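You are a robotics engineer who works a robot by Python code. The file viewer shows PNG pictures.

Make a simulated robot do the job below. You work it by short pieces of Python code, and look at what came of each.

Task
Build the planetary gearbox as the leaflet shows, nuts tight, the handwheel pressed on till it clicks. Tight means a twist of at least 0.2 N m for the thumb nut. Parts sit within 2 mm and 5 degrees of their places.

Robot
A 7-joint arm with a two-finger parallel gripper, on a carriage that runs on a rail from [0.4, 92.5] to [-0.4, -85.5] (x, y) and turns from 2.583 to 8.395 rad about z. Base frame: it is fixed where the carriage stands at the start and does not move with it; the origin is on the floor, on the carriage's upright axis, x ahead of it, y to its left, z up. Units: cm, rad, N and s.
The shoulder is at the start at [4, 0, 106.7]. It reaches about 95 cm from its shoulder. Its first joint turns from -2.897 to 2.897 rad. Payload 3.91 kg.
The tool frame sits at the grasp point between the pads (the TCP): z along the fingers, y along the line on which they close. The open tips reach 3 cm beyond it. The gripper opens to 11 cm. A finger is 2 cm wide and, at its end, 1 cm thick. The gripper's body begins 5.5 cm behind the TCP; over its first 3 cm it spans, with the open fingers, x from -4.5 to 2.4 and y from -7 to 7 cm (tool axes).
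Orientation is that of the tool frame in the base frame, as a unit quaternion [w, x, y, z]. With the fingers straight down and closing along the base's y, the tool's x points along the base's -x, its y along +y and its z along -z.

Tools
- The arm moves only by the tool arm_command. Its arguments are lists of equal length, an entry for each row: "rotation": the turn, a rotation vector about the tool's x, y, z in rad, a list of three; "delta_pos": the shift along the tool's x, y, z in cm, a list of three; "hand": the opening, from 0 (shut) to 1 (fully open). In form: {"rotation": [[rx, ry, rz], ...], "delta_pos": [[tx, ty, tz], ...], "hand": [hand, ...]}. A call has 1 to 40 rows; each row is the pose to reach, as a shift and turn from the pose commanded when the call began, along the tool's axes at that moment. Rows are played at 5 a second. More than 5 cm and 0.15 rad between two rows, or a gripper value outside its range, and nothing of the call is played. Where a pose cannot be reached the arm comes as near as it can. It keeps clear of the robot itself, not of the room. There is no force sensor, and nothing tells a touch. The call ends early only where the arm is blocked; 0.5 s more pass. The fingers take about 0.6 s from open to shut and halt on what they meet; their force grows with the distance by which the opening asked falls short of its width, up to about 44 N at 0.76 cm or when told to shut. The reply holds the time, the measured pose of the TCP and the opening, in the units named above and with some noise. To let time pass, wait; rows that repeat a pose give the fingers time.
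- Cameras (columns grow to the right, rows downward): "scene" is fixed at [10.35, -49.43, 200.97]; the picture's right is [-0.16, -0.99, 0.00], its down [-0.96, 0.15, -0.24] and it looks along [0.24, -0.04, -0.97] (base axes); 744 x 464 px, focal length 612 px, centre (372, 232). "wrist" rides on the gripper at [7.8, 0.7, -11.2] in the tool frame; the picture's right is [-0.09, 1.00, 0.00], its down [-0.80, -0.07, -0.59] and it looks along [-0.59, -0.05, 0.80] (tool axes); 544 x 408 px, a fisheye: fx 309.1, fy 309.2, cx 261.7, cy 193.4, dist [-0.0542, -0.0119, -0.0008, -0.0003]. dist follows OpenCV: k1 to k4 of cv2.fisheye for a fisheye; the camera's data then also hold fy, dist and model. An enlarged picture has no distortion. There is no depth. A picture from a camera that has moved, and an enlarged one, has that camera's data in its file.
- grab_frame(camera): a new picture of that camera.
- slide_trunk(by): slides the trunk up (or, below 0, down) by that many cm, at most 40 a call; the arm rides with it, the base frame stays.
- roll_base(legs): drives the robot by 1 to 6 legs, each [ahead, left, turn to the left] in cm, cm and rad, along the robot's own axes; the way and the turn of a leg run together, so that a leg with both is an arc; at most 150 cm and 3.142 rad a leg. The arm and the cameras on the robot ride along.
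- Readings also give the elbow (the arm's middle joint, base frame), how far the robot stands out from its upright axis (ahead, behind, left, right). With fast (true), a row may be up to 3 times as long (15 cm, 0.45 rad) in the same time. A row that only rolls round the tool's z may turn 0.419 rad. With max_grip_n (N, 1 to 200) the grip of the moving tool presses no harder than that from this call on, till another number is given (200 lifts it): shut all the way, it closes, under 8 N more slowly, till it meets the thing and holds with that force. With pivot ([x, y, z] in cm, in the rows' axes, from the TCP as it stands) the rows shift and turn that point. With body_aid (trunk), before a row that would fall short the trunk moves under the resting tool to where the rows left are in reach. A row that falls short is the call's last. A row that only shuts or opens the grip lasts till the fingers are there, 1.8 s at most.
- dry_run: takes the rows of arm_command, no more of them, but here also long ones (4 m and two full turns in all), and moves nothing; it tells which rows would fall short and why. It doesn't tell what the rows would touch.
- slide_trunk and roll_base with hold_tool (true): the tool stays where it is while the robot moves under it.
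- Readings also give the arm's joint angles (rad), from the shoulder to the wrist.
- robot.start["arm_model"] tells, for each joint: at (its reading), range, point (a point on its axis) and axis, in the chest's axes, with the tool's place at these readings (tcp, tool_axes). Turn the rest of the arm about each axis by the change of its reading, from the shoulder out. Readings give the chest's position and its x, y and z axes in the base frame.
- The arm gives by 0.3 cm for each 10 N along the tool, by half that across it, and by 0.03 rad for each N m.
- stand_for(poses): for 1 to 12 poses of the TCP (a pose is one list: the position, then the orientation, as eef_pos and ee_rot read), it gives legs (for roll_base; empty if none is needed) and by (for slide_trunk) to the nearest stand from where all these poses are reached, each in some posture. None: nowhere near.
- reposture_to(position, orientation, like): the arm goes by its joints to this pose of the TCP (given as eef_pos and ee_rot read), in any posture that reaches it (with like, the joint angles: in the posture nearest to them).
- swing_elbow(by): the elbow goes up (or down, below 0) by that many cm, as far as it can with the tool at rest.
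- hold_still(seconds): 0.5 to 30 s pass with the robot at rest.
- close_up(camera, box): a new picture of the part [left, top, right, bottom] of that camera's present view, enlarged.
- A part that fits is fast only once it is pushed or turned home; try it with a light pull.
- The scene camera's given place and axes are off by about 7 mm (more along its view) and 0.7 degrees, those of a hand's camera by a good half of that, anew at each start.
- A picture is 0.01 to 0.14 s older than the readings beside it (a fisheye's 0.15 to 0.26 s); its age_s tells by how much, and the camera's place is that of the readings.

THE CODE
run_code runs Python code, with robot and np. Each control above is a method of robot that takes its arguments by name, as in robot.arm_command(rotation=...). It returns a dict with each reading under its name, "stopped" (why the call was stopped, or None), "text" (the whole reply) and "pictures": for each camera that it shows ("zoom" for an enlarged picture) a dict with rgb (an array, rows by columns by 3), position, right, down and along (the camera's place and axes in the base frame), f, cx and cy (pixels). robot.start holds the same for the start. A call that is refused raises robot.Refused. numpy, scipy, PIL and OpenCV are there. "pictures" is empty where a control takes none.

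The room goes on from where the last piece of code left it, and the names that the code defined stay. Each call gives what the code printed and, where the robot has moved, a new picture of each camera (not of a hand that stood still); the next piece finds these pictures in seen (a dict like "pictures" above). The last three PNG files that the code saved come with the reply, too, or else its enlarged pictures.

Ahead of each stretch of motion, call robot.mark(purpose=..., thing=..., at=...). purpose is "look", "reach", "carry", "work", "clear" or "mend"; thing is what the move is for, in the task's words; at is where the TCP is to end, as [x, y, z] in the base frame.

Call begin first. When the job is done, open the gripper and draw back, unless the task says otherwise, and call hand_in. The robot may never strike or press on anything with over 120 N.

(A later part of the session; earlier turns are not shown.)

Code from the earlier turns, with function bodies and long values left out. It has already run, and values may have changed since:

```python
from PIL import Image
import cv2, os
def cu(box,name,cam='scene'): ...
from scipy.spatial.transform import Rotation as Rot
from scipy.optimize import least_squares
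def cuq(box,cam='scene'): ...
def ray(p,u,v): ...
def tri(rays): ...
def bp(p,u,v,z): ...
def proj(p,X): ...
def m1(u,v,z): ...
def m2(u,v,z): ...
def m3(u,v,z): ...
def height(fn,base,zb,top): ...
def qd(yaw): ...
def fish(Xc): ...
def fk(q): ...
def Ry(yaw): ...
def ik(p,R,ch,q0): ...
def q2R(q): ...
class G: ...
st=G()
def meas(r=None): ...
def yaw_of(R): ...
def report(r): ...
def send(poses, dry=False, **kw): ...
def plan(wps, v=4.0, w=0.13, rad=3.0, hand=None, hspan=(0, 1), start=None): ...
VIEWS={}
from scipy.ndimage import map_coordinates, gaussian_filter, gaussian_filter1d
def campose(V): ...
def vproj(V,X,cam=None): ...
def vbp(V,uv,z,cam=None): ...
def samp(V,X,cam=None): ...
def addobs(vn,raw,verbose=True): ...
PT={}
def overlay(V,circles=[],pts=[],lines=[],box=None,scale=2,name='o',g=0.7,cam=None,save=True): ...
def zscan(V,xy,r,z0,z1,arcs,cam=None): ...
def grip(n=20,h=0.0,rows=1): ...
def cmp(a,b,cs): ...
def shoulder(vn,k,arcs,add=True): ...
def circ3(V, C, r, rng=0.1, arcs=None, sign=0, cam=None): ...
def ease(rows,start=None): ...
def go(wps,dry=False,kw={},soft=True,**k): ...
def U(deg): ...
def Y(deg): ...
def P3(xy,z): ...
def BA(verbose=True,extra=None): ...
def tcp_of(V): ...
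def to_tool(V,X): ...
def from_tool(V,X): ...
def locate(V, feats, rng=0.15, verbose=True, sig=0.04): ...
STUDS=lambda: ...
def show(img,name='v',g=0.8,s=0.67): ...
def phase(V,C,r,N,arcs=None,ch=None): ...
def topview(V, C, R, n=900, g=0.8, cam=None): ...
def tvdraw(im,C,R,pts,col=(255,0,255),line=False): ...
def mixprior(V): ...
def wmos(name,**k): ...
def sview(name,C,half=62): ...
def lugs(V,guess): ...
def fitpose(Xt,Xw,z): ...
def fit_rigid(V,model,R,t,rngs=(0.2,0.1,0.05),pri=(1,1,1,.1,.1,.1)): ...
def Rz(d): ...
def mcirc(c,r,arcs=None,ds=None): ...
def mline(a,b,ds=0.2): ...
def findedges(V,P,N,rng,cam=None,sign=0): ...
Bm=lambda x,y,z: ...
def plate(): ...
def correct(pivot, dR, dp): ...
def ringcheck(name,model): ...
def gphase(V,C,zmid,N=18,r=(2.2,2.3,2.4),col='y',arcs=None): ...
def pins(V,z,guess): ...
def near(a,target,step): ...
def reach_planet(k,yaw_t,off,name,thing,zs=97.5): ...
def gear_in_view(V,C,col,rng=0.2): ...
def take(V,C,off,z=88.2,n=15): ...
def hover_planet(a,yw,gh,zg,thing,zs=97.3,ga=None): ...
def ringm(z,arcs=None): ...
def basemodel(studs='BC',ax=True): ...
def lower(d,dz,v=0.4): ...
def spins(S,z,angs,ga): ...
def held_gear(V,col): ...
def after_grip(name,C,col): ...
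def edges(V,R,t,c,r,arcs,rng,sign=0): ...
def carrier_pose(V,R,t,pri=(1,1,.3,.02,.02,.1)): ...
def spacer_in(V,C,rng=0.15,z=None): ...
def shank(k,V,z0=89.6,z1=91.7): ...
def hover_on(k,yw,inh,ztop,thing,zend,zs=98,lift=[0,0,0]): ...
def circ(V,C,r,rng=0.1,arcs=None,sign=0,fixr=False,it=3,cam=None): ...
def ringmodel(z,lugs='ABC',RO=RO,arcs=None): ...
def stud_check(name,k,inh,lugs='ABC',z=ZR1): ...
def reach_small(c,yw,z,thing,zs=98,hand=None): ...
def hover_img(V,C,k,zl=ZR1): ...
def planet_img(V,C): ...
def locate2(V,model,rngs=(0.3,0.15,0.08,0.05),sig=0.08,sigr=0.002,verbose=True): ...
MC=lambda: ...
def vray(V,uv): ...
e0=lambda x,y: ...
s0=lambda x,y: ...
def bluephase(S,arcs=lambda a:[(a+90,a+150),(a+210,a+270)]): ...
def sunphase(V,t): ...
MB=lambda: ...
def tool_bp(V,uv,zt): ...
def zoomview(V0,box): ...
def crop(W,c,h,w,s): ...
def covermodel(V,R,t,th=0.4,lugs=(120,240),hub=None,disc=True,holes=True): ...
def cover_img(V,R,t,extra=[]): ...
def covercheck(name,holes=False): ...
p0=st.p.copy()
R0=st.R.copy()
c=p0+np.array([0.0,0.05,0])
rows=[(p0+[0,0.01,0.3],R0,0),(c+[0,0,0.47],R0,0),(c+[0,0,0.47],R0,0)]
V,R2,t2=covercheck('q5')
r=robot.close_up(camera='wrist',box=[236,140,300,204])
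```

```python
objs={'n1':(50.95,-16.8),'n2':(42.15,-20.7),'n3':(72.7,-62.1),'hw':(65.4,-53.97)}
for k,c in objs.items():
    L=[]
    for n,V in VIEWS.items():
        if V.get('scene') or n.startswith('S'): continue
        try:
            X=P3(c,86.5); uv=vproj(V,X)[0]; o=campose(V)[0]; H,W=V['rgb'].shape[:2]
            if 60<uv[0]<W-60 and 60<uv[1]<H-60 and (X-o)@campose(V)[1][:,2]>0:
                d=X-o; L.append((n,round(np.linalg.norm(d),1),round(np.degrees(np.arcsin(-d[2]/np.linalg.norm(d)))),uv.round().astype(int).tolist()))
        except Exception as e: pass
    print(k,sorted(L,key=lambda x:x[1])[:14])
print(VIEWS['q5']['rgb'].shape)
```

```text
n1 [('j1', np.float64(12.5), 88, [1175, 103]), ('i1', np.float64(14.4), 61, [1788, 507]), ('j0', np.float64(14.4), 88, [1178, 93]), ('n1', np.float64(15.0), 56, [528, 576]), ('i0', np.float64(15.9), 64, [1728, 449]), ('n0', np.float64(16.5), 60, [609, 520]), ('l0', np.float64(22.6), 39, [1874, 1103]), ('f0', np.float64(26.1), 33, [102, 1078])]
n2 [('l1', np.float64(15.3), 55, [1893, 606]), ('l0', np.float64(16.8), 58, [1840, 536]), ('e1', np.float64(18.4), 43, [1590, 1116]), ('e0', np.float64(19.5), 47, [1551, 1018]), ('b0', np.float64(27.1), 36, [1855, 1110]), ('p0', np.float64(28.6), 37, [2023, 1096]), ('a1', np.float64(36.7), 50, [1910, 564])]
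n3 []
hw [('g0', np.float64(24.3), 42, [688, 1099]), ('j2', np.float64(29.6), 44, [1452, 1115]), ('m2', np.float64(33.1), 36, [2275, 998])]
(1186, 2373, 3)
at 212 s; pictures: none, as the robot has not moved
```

```python
def rect(V,C,half,n=420,g=0.6):
    # virtual pinhole looking at C, up = world z projection
    o=campose(V)[0]; C=np.array(C,float); a=(C-o)/np.linalg.norm(C-o); r=np.cross(a,[0,0,1.]); 
    if np.linalg.norm(r)<0.1: r=np.array([0,-1.,0]); r-=a*(a@r)
    r/=np.linalg.norm(r); d=np.cross(a,r)
    t=(np.arange(n)+.5)/n*2*half-half
    X=C+t[None,:,None]*r+t[:,None,None]*d
    im=(255*(samp(V,X,None)/255.)**g).astype(np.uint8)
    def pj(P):
        P=np.atleast_2d(P)-o; P=P*(np.linalg.norm(C-o)/(P@a))[:,None]
        return np.stack([(P@r+half)/2/half*n-.5,(P@d+half)/2/half*n-.5],1)
    return im,pj
def drawc(im,pj,cs):
    cols=[(255,0,255),(0,255,255),(255,255,255),(255,60,60),(60,255,60),(255,255,0)]; th=np.linspace(0,2*np.pi,48,endpoint=False)
    for i,(c,r) in enumerate(cs):
        for p in pj(np.stack([c[0]+r*np.cos(th),c[1]+r*np.sin(th),c[2]+0*th],1)): cv2.circle(im,tuple((p*16).astype(int).tolist()),14,cols[i%6],-1,cv2.LINE_AA,4)
    return im
ims=[rect(VIEWS[n],P3(objs[k],86.3),2.4)[0] for k,n in [('n1','j1'),('n1','i1'),('n1','n1'),('n1','l0'),('n2','l1'),('n2','e1'),('n2','b0'),('n1','f0')]]
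ims2=[rect(VIEWS[n],P3(objs[k],86.3),3.4,n=560)[0] for k,n in [('hw','g0'),('hw','j2'),('hw','m2')]]
Image.fromarray(np.vstack([np.hstack(ims[:4]),np.hstack(ims[4:]),np.hstack(ims2)])).save('z.png')
```

```text
at 212 s; pictures: z.png
```

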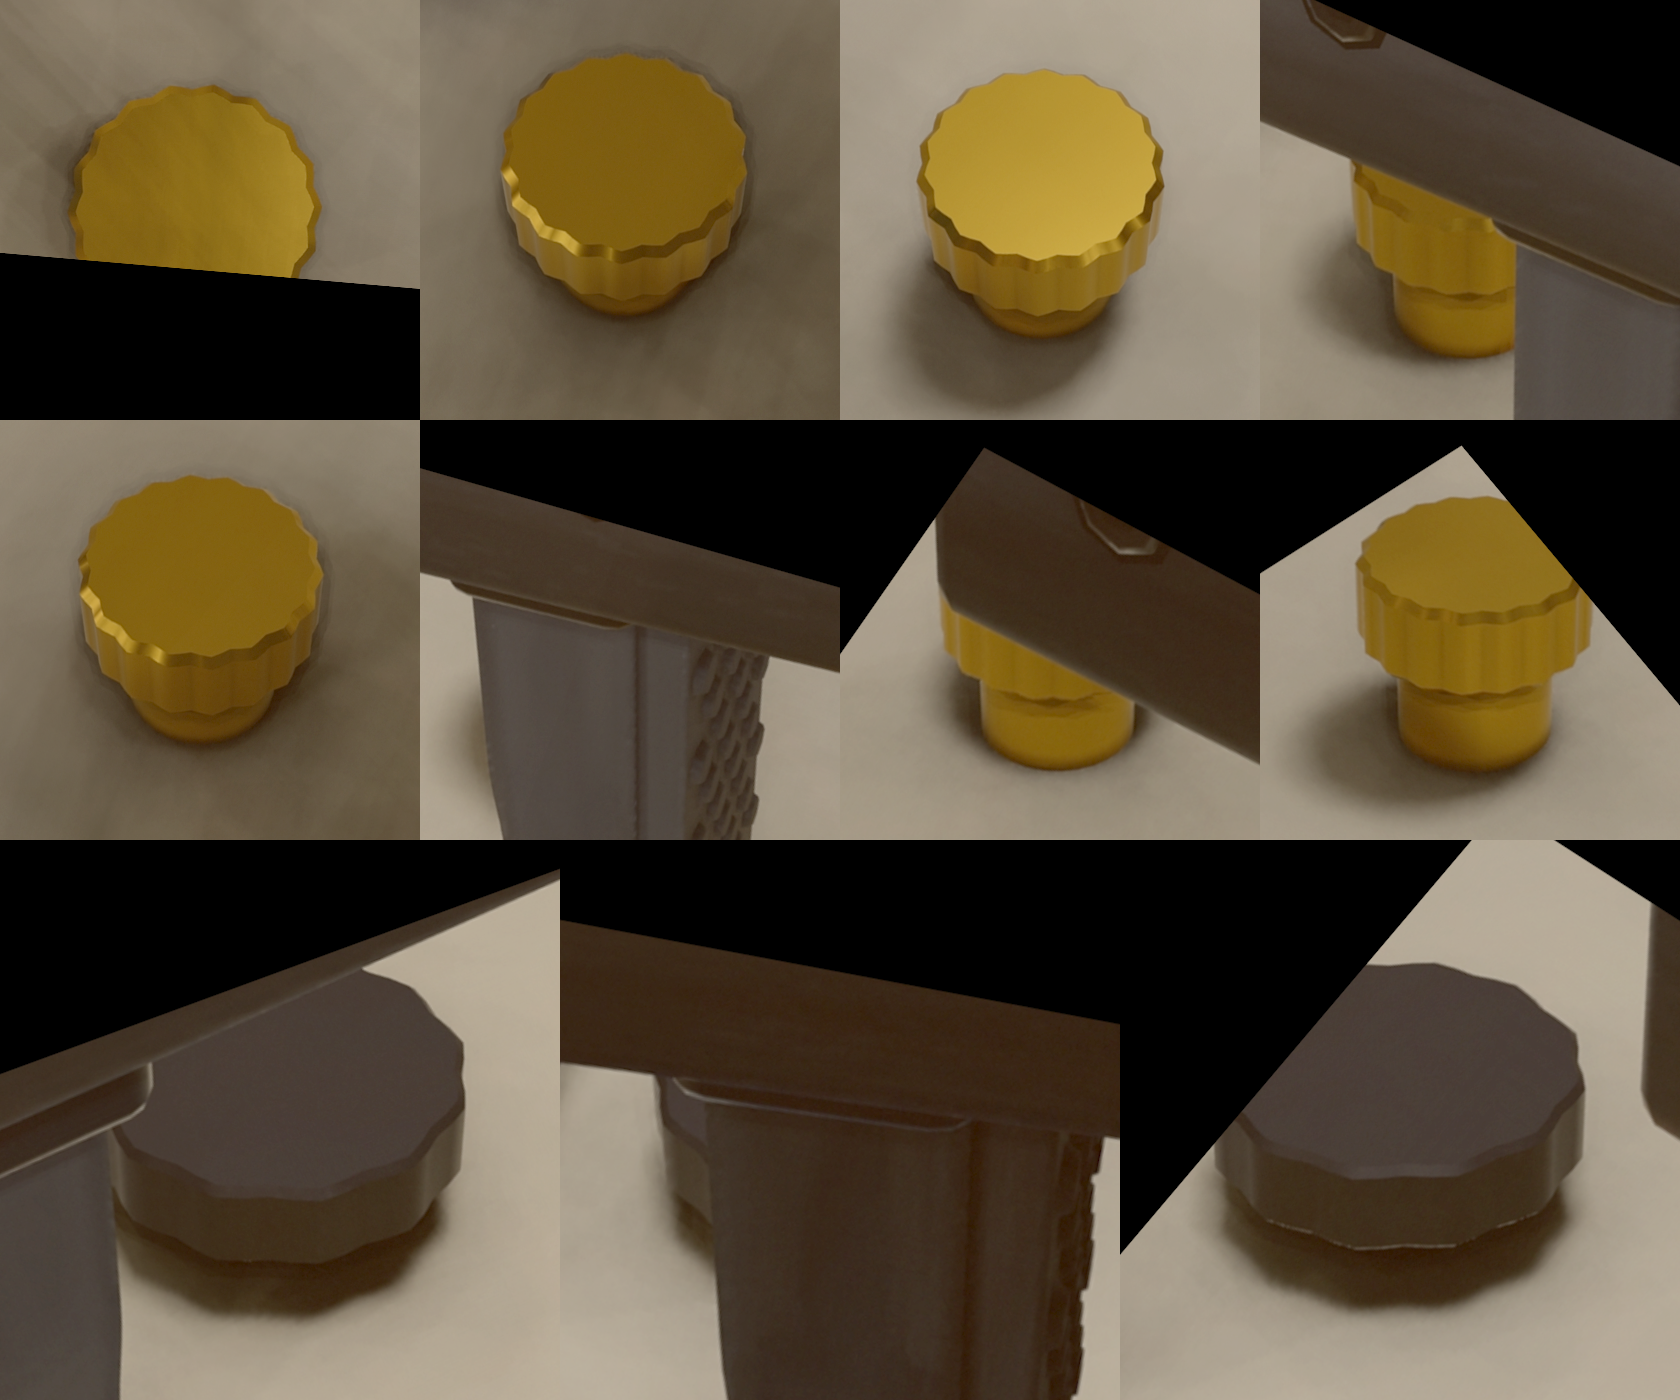

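```python
def goldmask(V,C,half=2.6,n=520):
    o=campose(V)[0]; C=np.array(C,float); a=(C-o)/np.linalg.norm(C-o); r=np.cross(a,[0,0,1.])
    if np.linalg.norm(r)<0.1: r=np.array([0,-1.,0]); r-=a*(a@r)
    r/=np.linalg.norm(r); d=np.cross(a,r)
    t=(np.arange(n)+.5)/n*2*half-half
    X=C+t[None,:,None]*r+t[:,None,None]*d
    I=samp(V,X,None).astype(float)
    m=(I[...,0]+I[...,1]-2*I[...,2])/(I.sum(2)+30)
    return m,X,I
def nutfit(views,c,show_=True,x0=None):
    # silhouette fit: head r, z0..z1 ; collar r2, table..z0
    data=[]
    for n in views:
        V=VIEWS[n]; m,X,I=goldmask(V,P3(c,86.3)); mk=(gaussian_filter(m,1.0)>0.33).astype(np.uint8)
        k,lab,stt,_=cv2.connectedComponentsWithStats(mk); j=1+np.argmax(stt[1:,4]); mk=(lab==j).astype(np.uint8)
        cn=max(cv2.findContours(mk,cv2.RETR_EXTERNAL,cv2.CHAIN_APPROX_NONE)[0],key=len)[:,0]
        dark=cv2.dilate((I.sum(2)<20).astype(np.uint8),np.ones((9,9),np.uint8))
        cn=cn[dark[cn[:,1],cn[:,0]]==0][::3]
        o=campose(V)[0]; D=X[cn[:,1],cn[:,0]]-o; data.append((o,D/np.linalg.norm(D,axis=1)[:,None]))
    def dist(o,D,cx,cy,r,z0,z1):
        zs=np.linspace(z0,z1,40); t=(zs[None]-o[2])/D[:,2:3]
        return (np.hypot(o[0]+t*D[:,0:1]-cx,o[1]+t*D[:,1:2]-cy)-r).min(1)
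    def f(x):
        return np.concatenate([np.minimum(dist(o,D,x[0],x[1],x[2],x[3],x[4]),dist(o,D,x[0],x[1],x[5],85.04,x[3])) for o,D in data])
    s=least_squares(f,x0 if x0 is not None else [c[0],c[1],1.3,86.4,87.5,0.9],loss='cauchy',f_scale=0.04)
    print(s.x.round(3),np.median(abs(s.fun)))
    return s.x
from scipy.ndimage import gaussian_filter
x1=nutfit(['j1','i1','j0','n1','i0','n0','f0'],objs['n1'])
x2=nutfit(['l1','l0'],objs['n2'])
ims=[]
for x,n in [(x1,'i1'),(x1,'n1'),(x1,'f0'),(x2,'l1')]:
    im,pj=rect(VIEWS[n],P3(x[:2],86.3),2.4); ims.append(drawc(im,pj,[(P3(x[:2],x[4]),x[2]),(P3(x[:2],x[3]),x[2]),(P3(x[:2],85.04),x[5])]))
Image.fromarray(np.hstack(ims)).save('z.png')
```

```text
[ 50.978 -16.677   1.319  86.085  87.258   1.064] 0.03759408872160663
[ 41.455 -21.89    1.13   87.898  89.235   0.048] 0.031905359320296256
at 212 s; pictures: z.png
```

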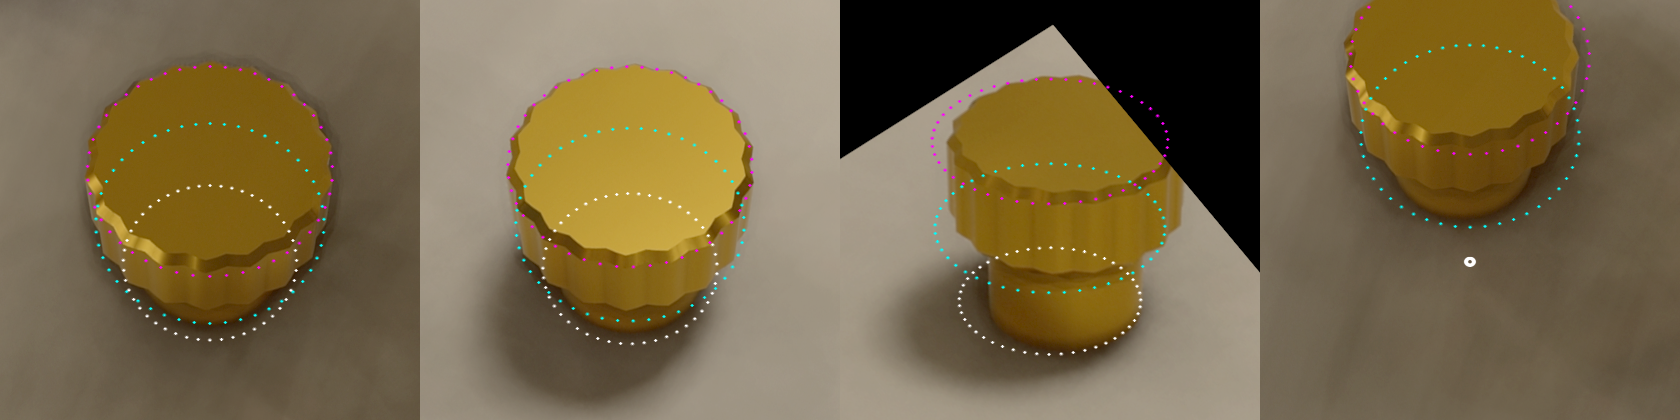

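```python
def goldcont(V,C,th=0.45):
    m,X,I=goldmask(V,C); mk=(gaussian_filter(m,1.0)>th).astype(np.uint8)
    k,lab,stt,_=cv2.connectedComponentsWithStats(mk); j=1+np.argmax(stt[1:,4]); mk=(lab==j).astype(np.uint8)
    cn=max(cv2.findContours(mk,cv2.RETR_EXTERNAL,cv2.CHAIN_APPROX_NONE)[0],key=len)[:,0]
    dark=cv2.dilate((I.sum(2)<20).astype(np.uint8),np.ones((9,9),np.uint8))
    cn=cn[dark[cn[:,1],cn[:,0]]==0][::3]
    o=campose(V)[0]; D=X[cn[:,1],cn[:,0]]-o; return o,D/np.linalg.norm(D,axis=1)[:,None],m,cn
o,D,m,cn=goldcont(VIEWS['f0'],P3(x1[:2],86.3)); print(m[260,::20].round(2)); print(m[::20,290].round(2))
o,D,m,cn=goldcont(VIEWS['n1'],P3(x1[:2],86.3)); print(m[260,::20].round(2)); print(m[::20,260].round(2))
def cdist(o,D,cx,cy,r,z0,z1):
    zs=np.linspace(z0,z1,40); t=(zs[None]-o[2])/D[:,2:3]
    return (np.hypot(o[0]+t*D[:,0:1]-cx,o[1]+t*D[:,1:2]-cy)-r).min(1)
data=[goldcont(VIEWS[n],P3(x1[:2],86.3))[:2] for n in ['i1','n1','i0','n0','f0']]
def f(x):
    out=[]
    for i,(o,D) in enumerate(data):
        cx,cy=x[4+2*i:6+2*i]
        out.append(np.minimum(np.minimum(cdist(o,D,cx,cy,x[0],x[1],x[2]-0.1),cdist(o,D,cx,cy,x[0]-0.1,x[1],x[2])),cdist(o,D,cx,cy,x[3],85.04,x[1])))
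    return np.concatenate(out)
s=least_squares(f,[1.3,86.3,87.45,0.9]+list(x1[:2])*5,loss='cauchy',f_scale=0.04); print(s.x.round(3),np.median(abs(s.fun)))
x=s.x; ims=[]
for i,n in [(0,'i1'),(1,'n1'),(4,'f0')]:
    c=x[4+2*i:6+2*i]
    im,pj=rect(VIEWS[n],P3(c,86.3),2.0,n=560); ims.append(drawc(im,pj,[(P3(c,x[2]),x[0]-0.1),(P3(c,x[1]),x[0]),(P3(c,85.04),x[3])]))
Image.fromarray(np.hstack(ims)).save('z.png')
```

```text
[0.16 0.16 0.15 0.15 0.14 0.15 0.15 0.16 0.77 0.77 0.76 0.78 0.81 0.79 0.79 0.8  0.79 0.79 0.77 0.79 0.71 0.16 0.15 0.   0.   0.  ]
[0.   0.   0.   0.   0.13 0.15 0.74 0.74 0.75 0.73 0.74 0.74 0.76 0.78 0.79 0.78 0.78 0.74 0.79 0.77 0.75 0.55 0.3  0.18 0.15 0.15]
[0.15 0.15 0.15 0.15 0.15 0.15 0.15 0.63 0.72 0.71 0.71 0.7  0.7  0.71 0.7  0.69 0.68 0.68 0.67 0.7  0.15 0.15 0.15 0.15 0.15 0.15]
[0.14 0.15 0.15 0.15 0.15 0.72 0.73 0.73 0.73 0.72 0.72 0.71 0.7  0.71 0.69 0.69 0.76 0.76 0.75 0.66 0.55 0.29 0.26 0.26 0.18 0.15]
[  1.294  86.432  87.448   0.873  50.974 -16.683  50.936 -16.637  50.971 -16.764  50.893 -16.618  50.779 -16.79 ] 0.013559049393426115
at 212 s; pictures: z.png
```

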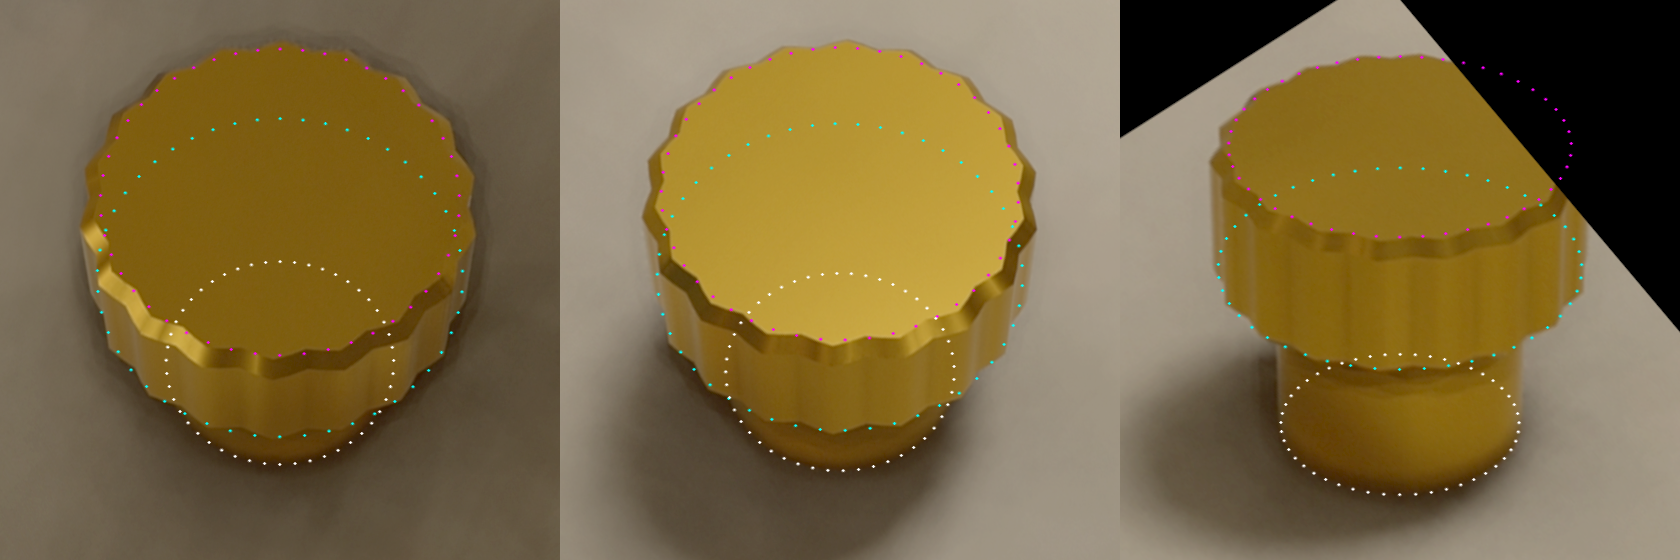

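```python
NH,NR,NR2,NZ0=2.4,1.294,0.885,1.39
def nutxy(V,c,zb=85.04,free=False):
    o,D,m,cn=goldcont(V,P3(c,zb+1.3))
    def f(x):
        z=x[2] if free else zb
        return np.minimum(np.minimum(cdist(o,D,x[0],x[1],NR,z+NZ0,z+NH-0.1),cdist(o,D,x[0],x[1],NR-0.1,z+NZ0,z+NH)),cdist(o,D,x[0],x[1],NR2,z,z+NZ0))
    s=least_squares(f,[c[0],c[1],zb],loss='cauchy',f_scale=0.04); return s.x,np.median(abs(s.fun))
for n in ['l0','l1']: print(nutxy(VIEWS[n],objs['n2']))
# lobes
V=VIEWS['n1']; c=[50.936,-16.637]; th=np.radians(np.arange(0,360,1.))
I=samp(V,np.stack([c[0]+1.2*np.cos(th),c[1]+1.2*np.sin(th),87.44+0*th],1)[None],None)[0].sum(1).astype(float)
F=abs(np.fft.rfft(I-I.mean())); print(np.argsort(-F)[:8],np.sort(-F)[:8].round())
print(robot.start['arm_model'])
```

```text
(array([ 42.064, -20.796,  85.04 ]), np.float64(0.02021816000266452))
(array([ 42.111, -20.572,  85.04 ]), np.float64(0.013349417729142887))
[18 17  1 19 36  2  3 15] [-11216.  -6850.  -6415.  -4440.  -3575.  -2392.  -2377.  -1934.]
{'at': [1.64829, 0.09879, 0.09809, 1.82736, -0.01012, 1.2158, -1.54706], 'range': [[-2.86234, 2.86234], [-1.46608, 2.05949], [-2.56563, 2.56563], [0.03491, 2.56563], [-2.86234, 2.86234], [-2.00713, 2.00713], [-3.00197, 3.00197]], 'point': [[4.0, 0.0, -16.0], [4.0, 0.0, 0.0], [3.91, -1.12, 11.34], [3.79, -7.5, 37.44], [4.04, -19.61, 36.98], [4.58, -42.56, 28.47], [4.58, -42.56, 21.47]], 'axis': [[0.0, 0.0, -1.0], [0.997, -0.0774, 0.0], [-0.0076, -0.0984, 0.9951], [0.9998, 0.0201, 0.0097], [0.0222, -0.9374, -0.3476], [0.9997, 0.0237, 0.0001], [0.0001, -0.0001, -1.0]], 'slides': [False, False, False, False, False, False, False], 'tcp': [4.58, -42.56, 7.97], 'tool_axes': [[-1.0, 0.0001, -0.0001], [0.0001, 1.0, -0.0001], [0.0001, -0.0001, -1.0]]}
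at 212 s; pictures: none, as the robot has not moved
```

```python
def lobes(V,c,zt,N=18,rm=1.2,rng=0.11,arcs=None):
    th=np.radians(np.arange(0,360,1.)) if arcs is None else np.radians(np.concatenate([np.arange(a,b,1.) for a,b in arcs]))
    rr=rm+np.linspace(-rng,rng,45)
    X=np.stack([c[0]+np.outer(np.cos(th),rr),c[1]+np.outer(np.sin(th),rr),np.full((len(th),45),zt)],-1)
    I=np.log(samp(V,X,None)+25); g=np.linalg.norm(gaussian_filter1d(I,1.5,axis=1,order=1,mode='nearest'),axis=2)
    best=[]
    for ph in np.arange(0,360/N,0.5):
        sc=max(np.mean(g[np.arange(len(th)),np.clip(np.round((dr+0.035*np.cos(N*(th-np.radians(ph))))/(rng/22)+22).astype(int),0,44)]) for dr in np.arange(-.06,.061,.01))
        best.append(sc)
    best=np.array(best); z=(best*np.exp(1j*np.radians(np.arange(len(best))*0.5*N))).sum()
    return np.degrees(np.angle(z))/N%(360/N),abs(z)/best.sum()
print('n2',lobes(VIEWS['l1'],[42.111,-20.572],87.44),lobes(VIEWS['l0'],[42.064,-20.796],87.44))
print('n1',lobes(VIEWS['n1'],[50.936,-16.637],87.44),lobes(VIEWS['i1'],[50.974,-16.683],87.44))
Image.fromarray(np.hstack([topview(VIEWS['l1'],[42.111,-20.572,87.44],1.6,n=600),topview(VIEWS['n1'],[50.936,-16.637,87.44],1.6,n=600)])).save('z.png')
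```

```text
n2 (np.float64(5.281171899155128), np.float64(0.1123856282308611)) (np.float64(5.472826398310545), np.float64(0.12135769543211658))
n1 (np.float64(11.477932910728933), np.float64(0.1326474426991389)) (np.float64(10.932301267032516), np.float64(0.06131973263568857))
at 212 s; pictures: z.png
```

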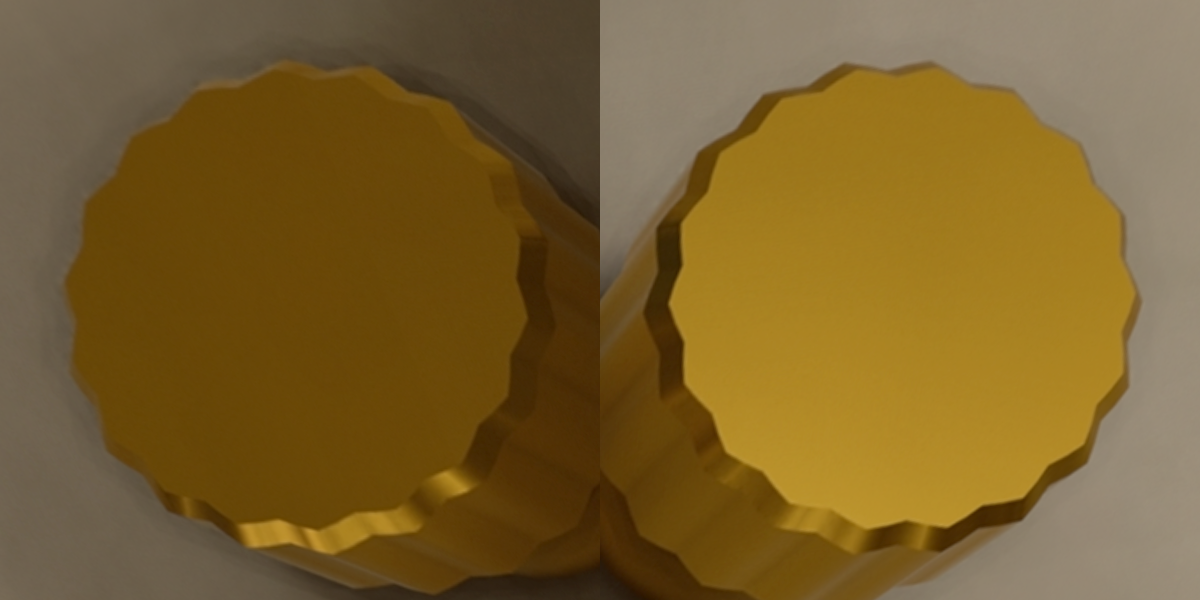

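```python
robot.mark(purpose='clear',thing='clear cover',at=[44.1,-58.7,99.5])
H4=4.2/11
send([(st.p.copy(),st.R.copy(),H4)])
tg=P3([42.1,-20.65],91.2); yw=85.3
robot.mark(purpose='reach',thing='thumb nut',at=[42.1,-20.65,88.75])
go([(P3(st.p,100.5),st.R),(P3([42.3,-27],99.5),Y(yw)),(P3(tg,94.5),Y(yw)),(tg,Y(yw))],rad=1.5)
V=wmos('r0'); x,e=nutxy(V,[42.1,-20.65]); print(x,e,nutxy(V,x[:2],free=True),lobes(V,x[:2],87.44)); print('in tool',to_tool(V,P3(x[:2],87.44)))
im,pj=rect(V,P3(x[:2],86.5),3.5,n=700); Image.fromarray(drawc(im,pj,[(P3(x[:2],87.44),1.2),(P3(x[:2],86.43),NR),(P3(x[:2],85.04),NR2)])).save('z.png')
```

```text
t 213.3 pos [ 44.11 -58.73  94.99] err [ 0.01  -0.037 -0.018] roterr [-0.0024, 0.002, 0.0049] yaw 0.00 w 4.24 q [0.799, 0.436, 0.813, 2.159, -0.476, 0.733, 0.333] stop None
t 217.6 pos [ 42.11 -20.7   91.24] err [ 0.01 -0.05  0.04] roterr [-0.0042, 0.0016, -0.0043] yaw 85.06 w 4.24 q [-0.033, 0.843, 0.965, 1.819, -0.85, 0.96, -0.105] stop None
[ 42.112 -20.643  85.04 ] 0.017654963197384133 (array([ 42.113, -20.638,  85.028]), np.float64(0.017199095171172907)) (np.float64(5.496316643802964), np.float64(0.09940029794396986))
in tool [-0.041 -0.007  3.78 ]
at 218 s; pictures: scene, wrist, z.png
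```

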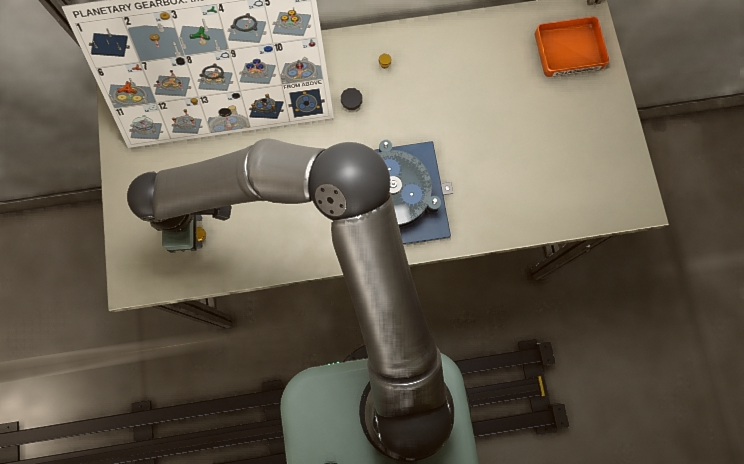

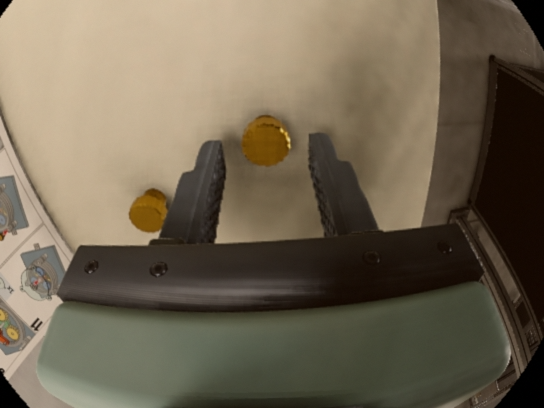

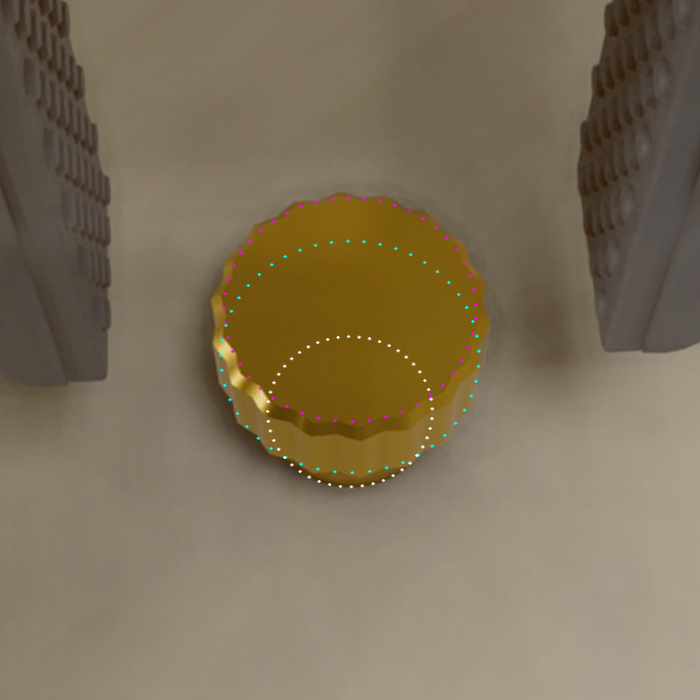

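```python
take(V,P3(x[:2],87.44),0.0,z=88.75,n=20)
V=wmos('r1')
def nut_in_hand(V,zt=1.3):
    p,R=tcp_of(V); c=p+R@np.array([0,0,zt])
    C,r,e,_=circ(V,c,1.2,rng=0.12,arcs=[(np.degrees(yaw_of(R))+a,np.degrees(yaw_of(R))+b) for a,b in [(-60,60),(120,240)]])
    return C,r,e
x,e=nutxy(V,x[:2]); print(x,e,lobes(V,x[:2],87.44)); print('top in tool',to_tool(V,P3(x[:2],87.44)),'bottom',to_tool(V,P3(x[:2],85.04)))
im,pj=rect(V,P3(x[:2],86.5),2.5,n=800); Image.fromarray(drawc(im,pj,[(P3(x[:2],87.44),1.2),(P3(x[:2],86.43),NR),(P3(x[:2],85.04),NR2)])).save('z.png')
```

```text
t 218.9 pos [ 42.16 -20.61  88.68] err [ 0.053  0.008 -0.07 ] roterr [-0.0042, 0.0016, -0.0043] yaw 85.06 w 4.24 q [-0.059, 0.876, 0.923, 1.827, -0.885, 0.916, -0.082] stop None
t 220.3 pos [ 42.03 -20.58  88.71] err [-0.077  0.038 -0.04 ] roterr [-0.0028, 0.0001, 0.0014] yaw 85.38 w 2.55 q [-0.061, 0.878, 0.923, 1.826, -0.887, 0.918, -0.087] stop None
[ 42.059 -20.62   85.04 ] 0.018854161646130407 (np.float64(6.145243560962817), np.float64(0.1016433303999696))
top in tool [0.02  0.008 1.29 ] bottom [0.017 0.008 3.69 ]
at 220 s; pictures: scene, wrist, z.png
```

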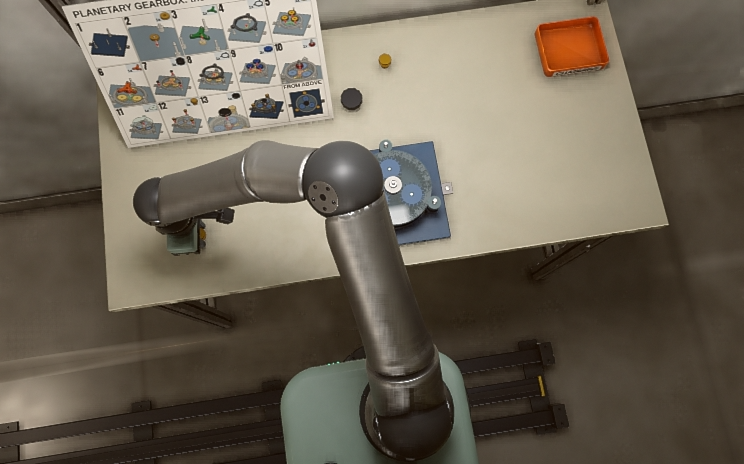

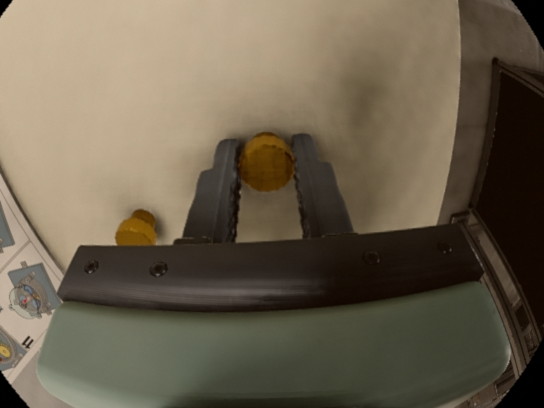

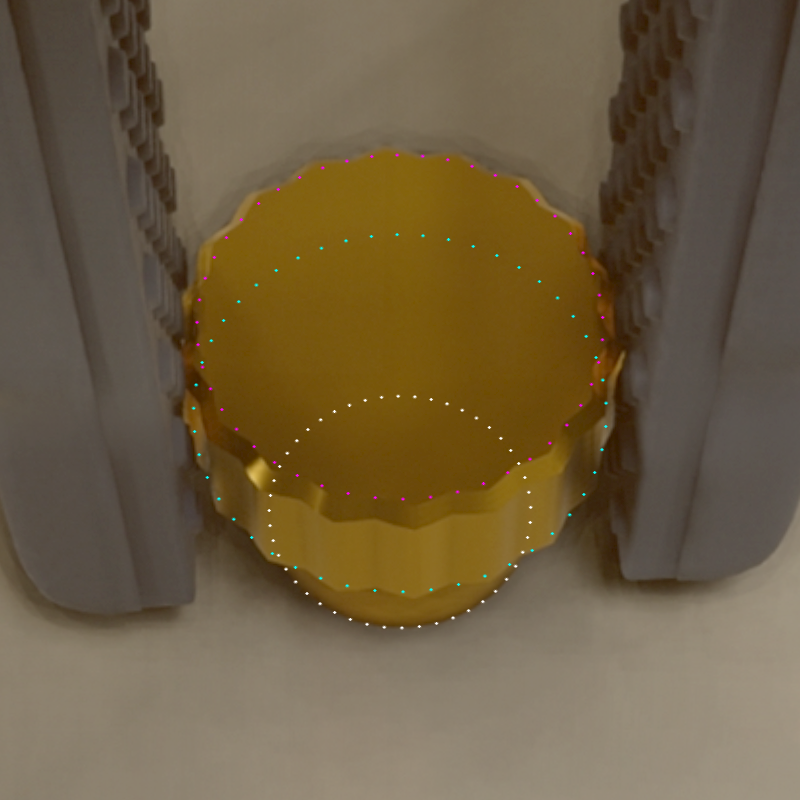

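```python
nb=np.array([0.02,0.008,3.69])
yw=155; R=Y(yw); tg=P3(PT['stC'],95.55)-R@nb
robot.mark(purpose='carry',thing='thumb nut',at=(PT['stC']+[0,0,3.5]).tolist())
wps=[(P3(st.p,92),st.R),(P3([41.3,-40],100.2),Y(115)),(P3(tg,100.0),R),(tg,R)]
go(wps,rad=1.5,dry=True)
go(wps,rad=1.5)
V=wmos('r2'); locate2(V,basemodel('ABC',ax=False))
overlay(V,[(PT['st'+k],.3) for k in 'ABC'],lines=[m[0] for m in plate()],box=[0,0,2373,1186],scale=0.7)
```

```text
every row is in reach
t 223.8 pos [ 40.   -65.87  99.22] err [ 0.137 -0.096 -0.02 ] roterr [0.0, 0.0, 0.0007] yaw 155.04 w 2.55 q [1.477, 0.93, 1.62, 2.21, -1.011, 1.243, -2.053] stop None
 loc 23.5 [(23, 0.7), (35, 0.6), (41, 0.4), (66, 0.3), (44, 0.7), (52, 0.9), (50, 1.0)] 
  tcp [ 39.75  -65.642  99.367] tcp-cmd [-0.113  0.133  0.127] rot-cmd [-0.0104, -0.0004, -0.0003]
at 224 s; pictures: scene, wrist, o.png
```

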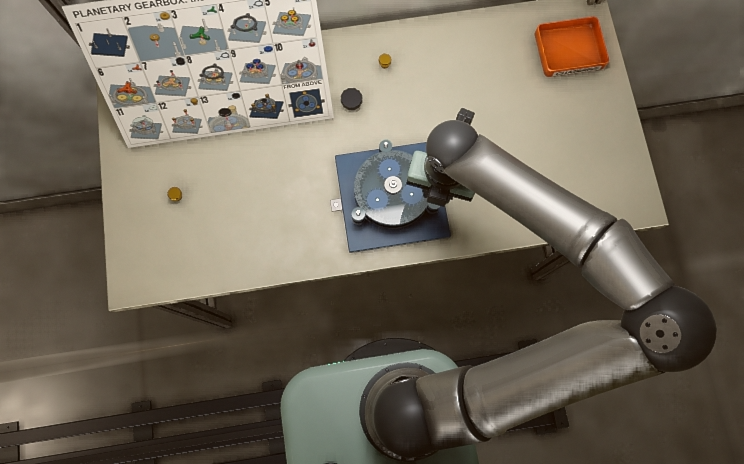

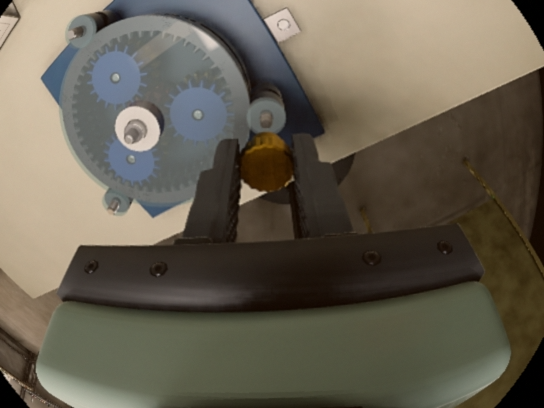

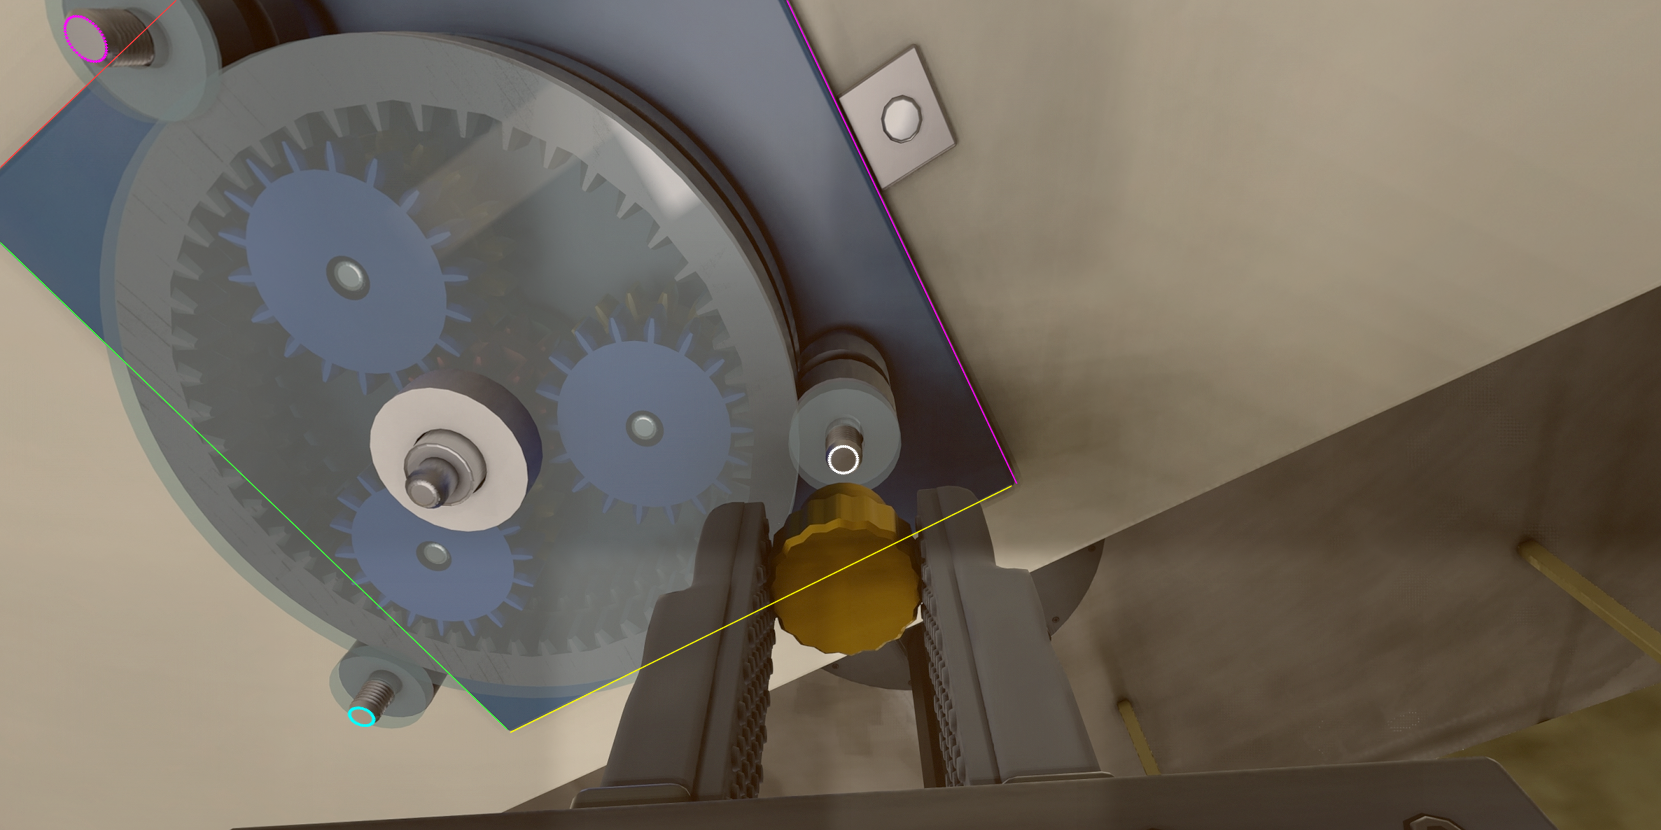

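```python
def nutrigid(V,x0=None,th=0.45,verbose=True):
    # nut pose in tool frame: centre of foot (x,y,z), tilt; from top outline + silhouette
    p,R=tcp_of(V); c=from_tool(V,nb if x0 is None else x0)
    o,D,m,cn=goldcont(V,c+[0,0,1.3],th); ot=(o-p)@R; Dt=D@R
    F=np.diag([1,-1,-1.]); o2=F@ot; D2=Dt@F
    def f(x):
        z=x[2]
        return np.minimum(np.minimum(cdist(o2,D2,x[0],x[1],NR,z+NZ0,z+NH-0.1),cdist(o2,D2,x[0],x[1],NR-0.1,z+NZ0,z+NH)),cdist(o2,D2,x[0],x[1],NR2,z,z+NZ0))
    x00=F@(nb if x0 is None else np.array(x0))
    s=least_squares(lambda x:np.r_[f(x),(x[2]-x00[2])*0.5],x00,loss='cauchy',f_scale=0.04)
    if verbose: print(' nut foot in tool',F@s.x,'err %.3f'%np.median(abs(s.fun)))
    return F@s.x
print(nutrigid(VIEWS['r1']),nutrigid(VIEWS['r2']))
V=wmos('r2b'); locate2(V,basemodel('ABC',ax=False)); n_=nutrigid(V)
C,r,e,_=circ(V,PT['stC'],.3,rng=0.08); print('stud',C-PT['stC'],r,e)
print('stud in tool',to_tool(V,C),'nut-stud base',from_tool(V,n_)-C)
print(V['pm']-V['pc'])
im,pj=rect(V,from_tool(V,n_)+[0,0,0],3.2,n=900); c=from_tool(V,n_)
Image.fromarray(drawc(im,pj,[(c+[0,0,2.4],1.2),(c+[0,0,NZ0],NR),(c,NR2),(C,.3)])).save('z.png')
```

```text
nut foot in tool [0.066 0.01  3.61 ] err 0.020
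 nut foot in tool [-0.046  0.006  3.78 ] err 0.020
[0.066 0.01  3.61 ] [-0.046  0.006  3.78 ]
 loc 23.5 [(23, 0.6), (35, 0.6), (41, 0.4), (66, 0.2), (44, 0.6), (55, 0.9), (50, 1.0)] 
  tcp [ 39.749 -65.643  99.366] tcp-cmd [-0.114  0.132  0.126] rot-cmd [-0.0103, -0.0005, -0.0004]
 nut foot in tool [-0.141  0.017  3.921] err 0.025
stud [-0.014 -0.008  0.   ] 0.2978680929238754 0.0031443231465763206
stud in tool [0.139 0.034 6.421] nut-stud base [-0.248  0.16   2.498]
[ 0.137 -0.096 -0.02 ]
at 224 s; pictures: z.png
```

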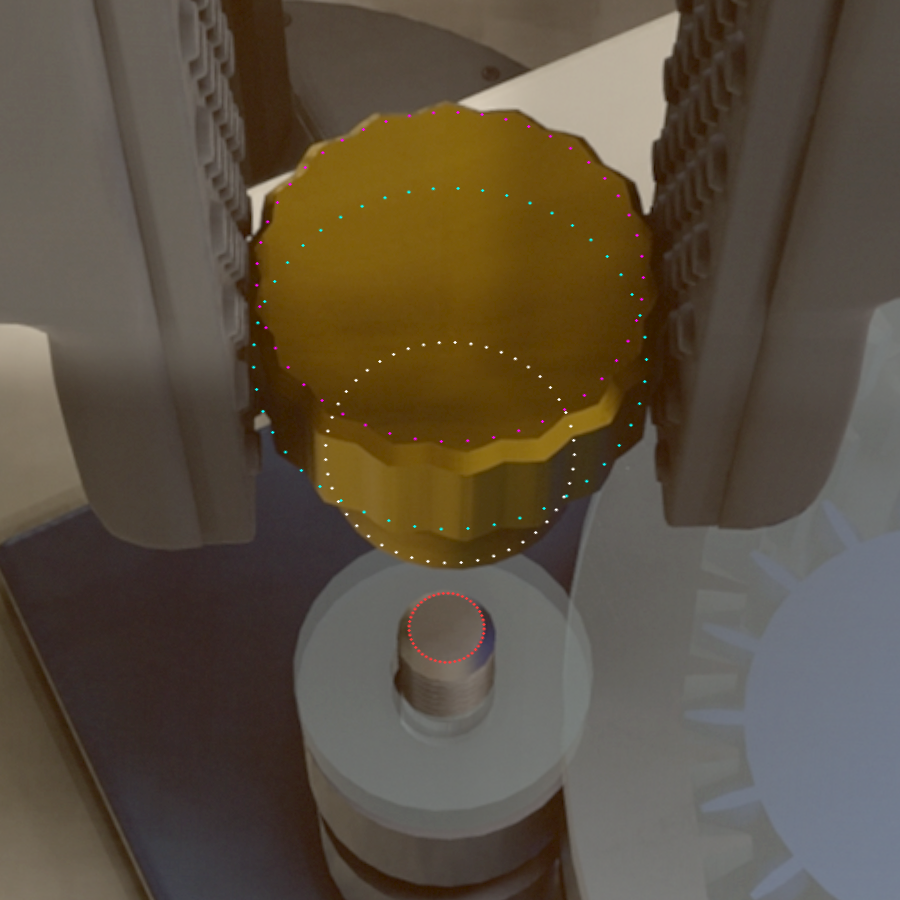

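```python
a=VIEWS['r1']['rgb'][680:950,1090:1330].astype(np.float32); b=VIEWS['r2b']['rgb'][680:950,1090:1330].astype(np.float32)
Image.fromarray(cv2.resize((255*(np.hstack([a,b])/255)**.6).astype(np.uint8),None,fx=3,fy=3,interpolation=cv2.INTER_CUBIC)).save('z2.png')
foot=from_tool(V,nb); d=C-foot; print('foot->stud',d)
p,Rt=tcp_of(V); d2=st.R@(to_tool(V,C)-nb); print(d2)
d=(d+d2)/2
dR=Rot.from_rotvec([0.005,0,0]).as_matrix()
pn,Rn=correct(st.p+st.R@nb,dR,P3(d,d[2]+0.3))
go([(P3(pn,pn[2]+0.8),Rn),(pn,Rn)],v=1.0,rad=0.3)
V=wmos('r3'); locate2(V,basemodel('AB',ax=False)); print('foot-stud',from_tool(V,nb)-PT['stC']-[-0.014,-0.008,0])
print(st.last['text'])
overlay(V,[(PT['st'+k],.3) for k in 'ABC']+[(from_tool(V,nb),NR2),(P3(PT['stC'],91.96),1.4)],lines=[m[0] for m in plate()],box=[0,0,2373,1186],scale=0.7)
```

```text
foot->stud [ 0.098 -0.102 -2.73 ]
[ 0.097 -0.074 -2.731]
t 225.3 pos [ 39.92 -65.92  96.81] err [-0.041 -0.039  0.   ] roterr [0.0009, -0.0013, 0.0007] yaw 155.04 w 2.55 q [1.454, 0.953, 1.557, 2.227, -1.059, 1.196, -2.035] stop None
 loc 15.3 [(1, 0.0), (18, 0.2), (30, 0.3), (67, 0.1), (0, None), (36, 0.2)] 
  tcp [ 39.88  -65.797  96.898] tcp-cmd [-0.08   0.084  0.088] rot-cmd [-0.0087, -0.0007, 0.0009]
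foot-stud [ 0.034 -0.028  0.261]
t: 225.3
eef_pos: [39.92, -65.92, 96.81]
ee_rot: [-0.003, 0.976, -0.216, 0.0]
grip_width: 2.55
joint angles: [1.454, 0.953, 1.557, 2.227, -1.059, 1.196, -2.035]
elbow: [11.2, -84.63, 128.6]
joints allow a turn about the tool's z of: [5.934, -1.047]
trunk travel left (down, up): [-51.3, 7.7]
robot x, y, heading: [-0.22, -54.83, -0.002]
stands out: [49.6, 20.9, 168.0, 52.1]
chest position: [-0.28, -54.46, 106.71]
chest axes: [[1.0, 0.0, 0.0], [0.0, 1.0, 0.0], [0.0, 0.0, 1.0]]
at 225 s; pictures: scene, wrist, z2.png, o.png
```

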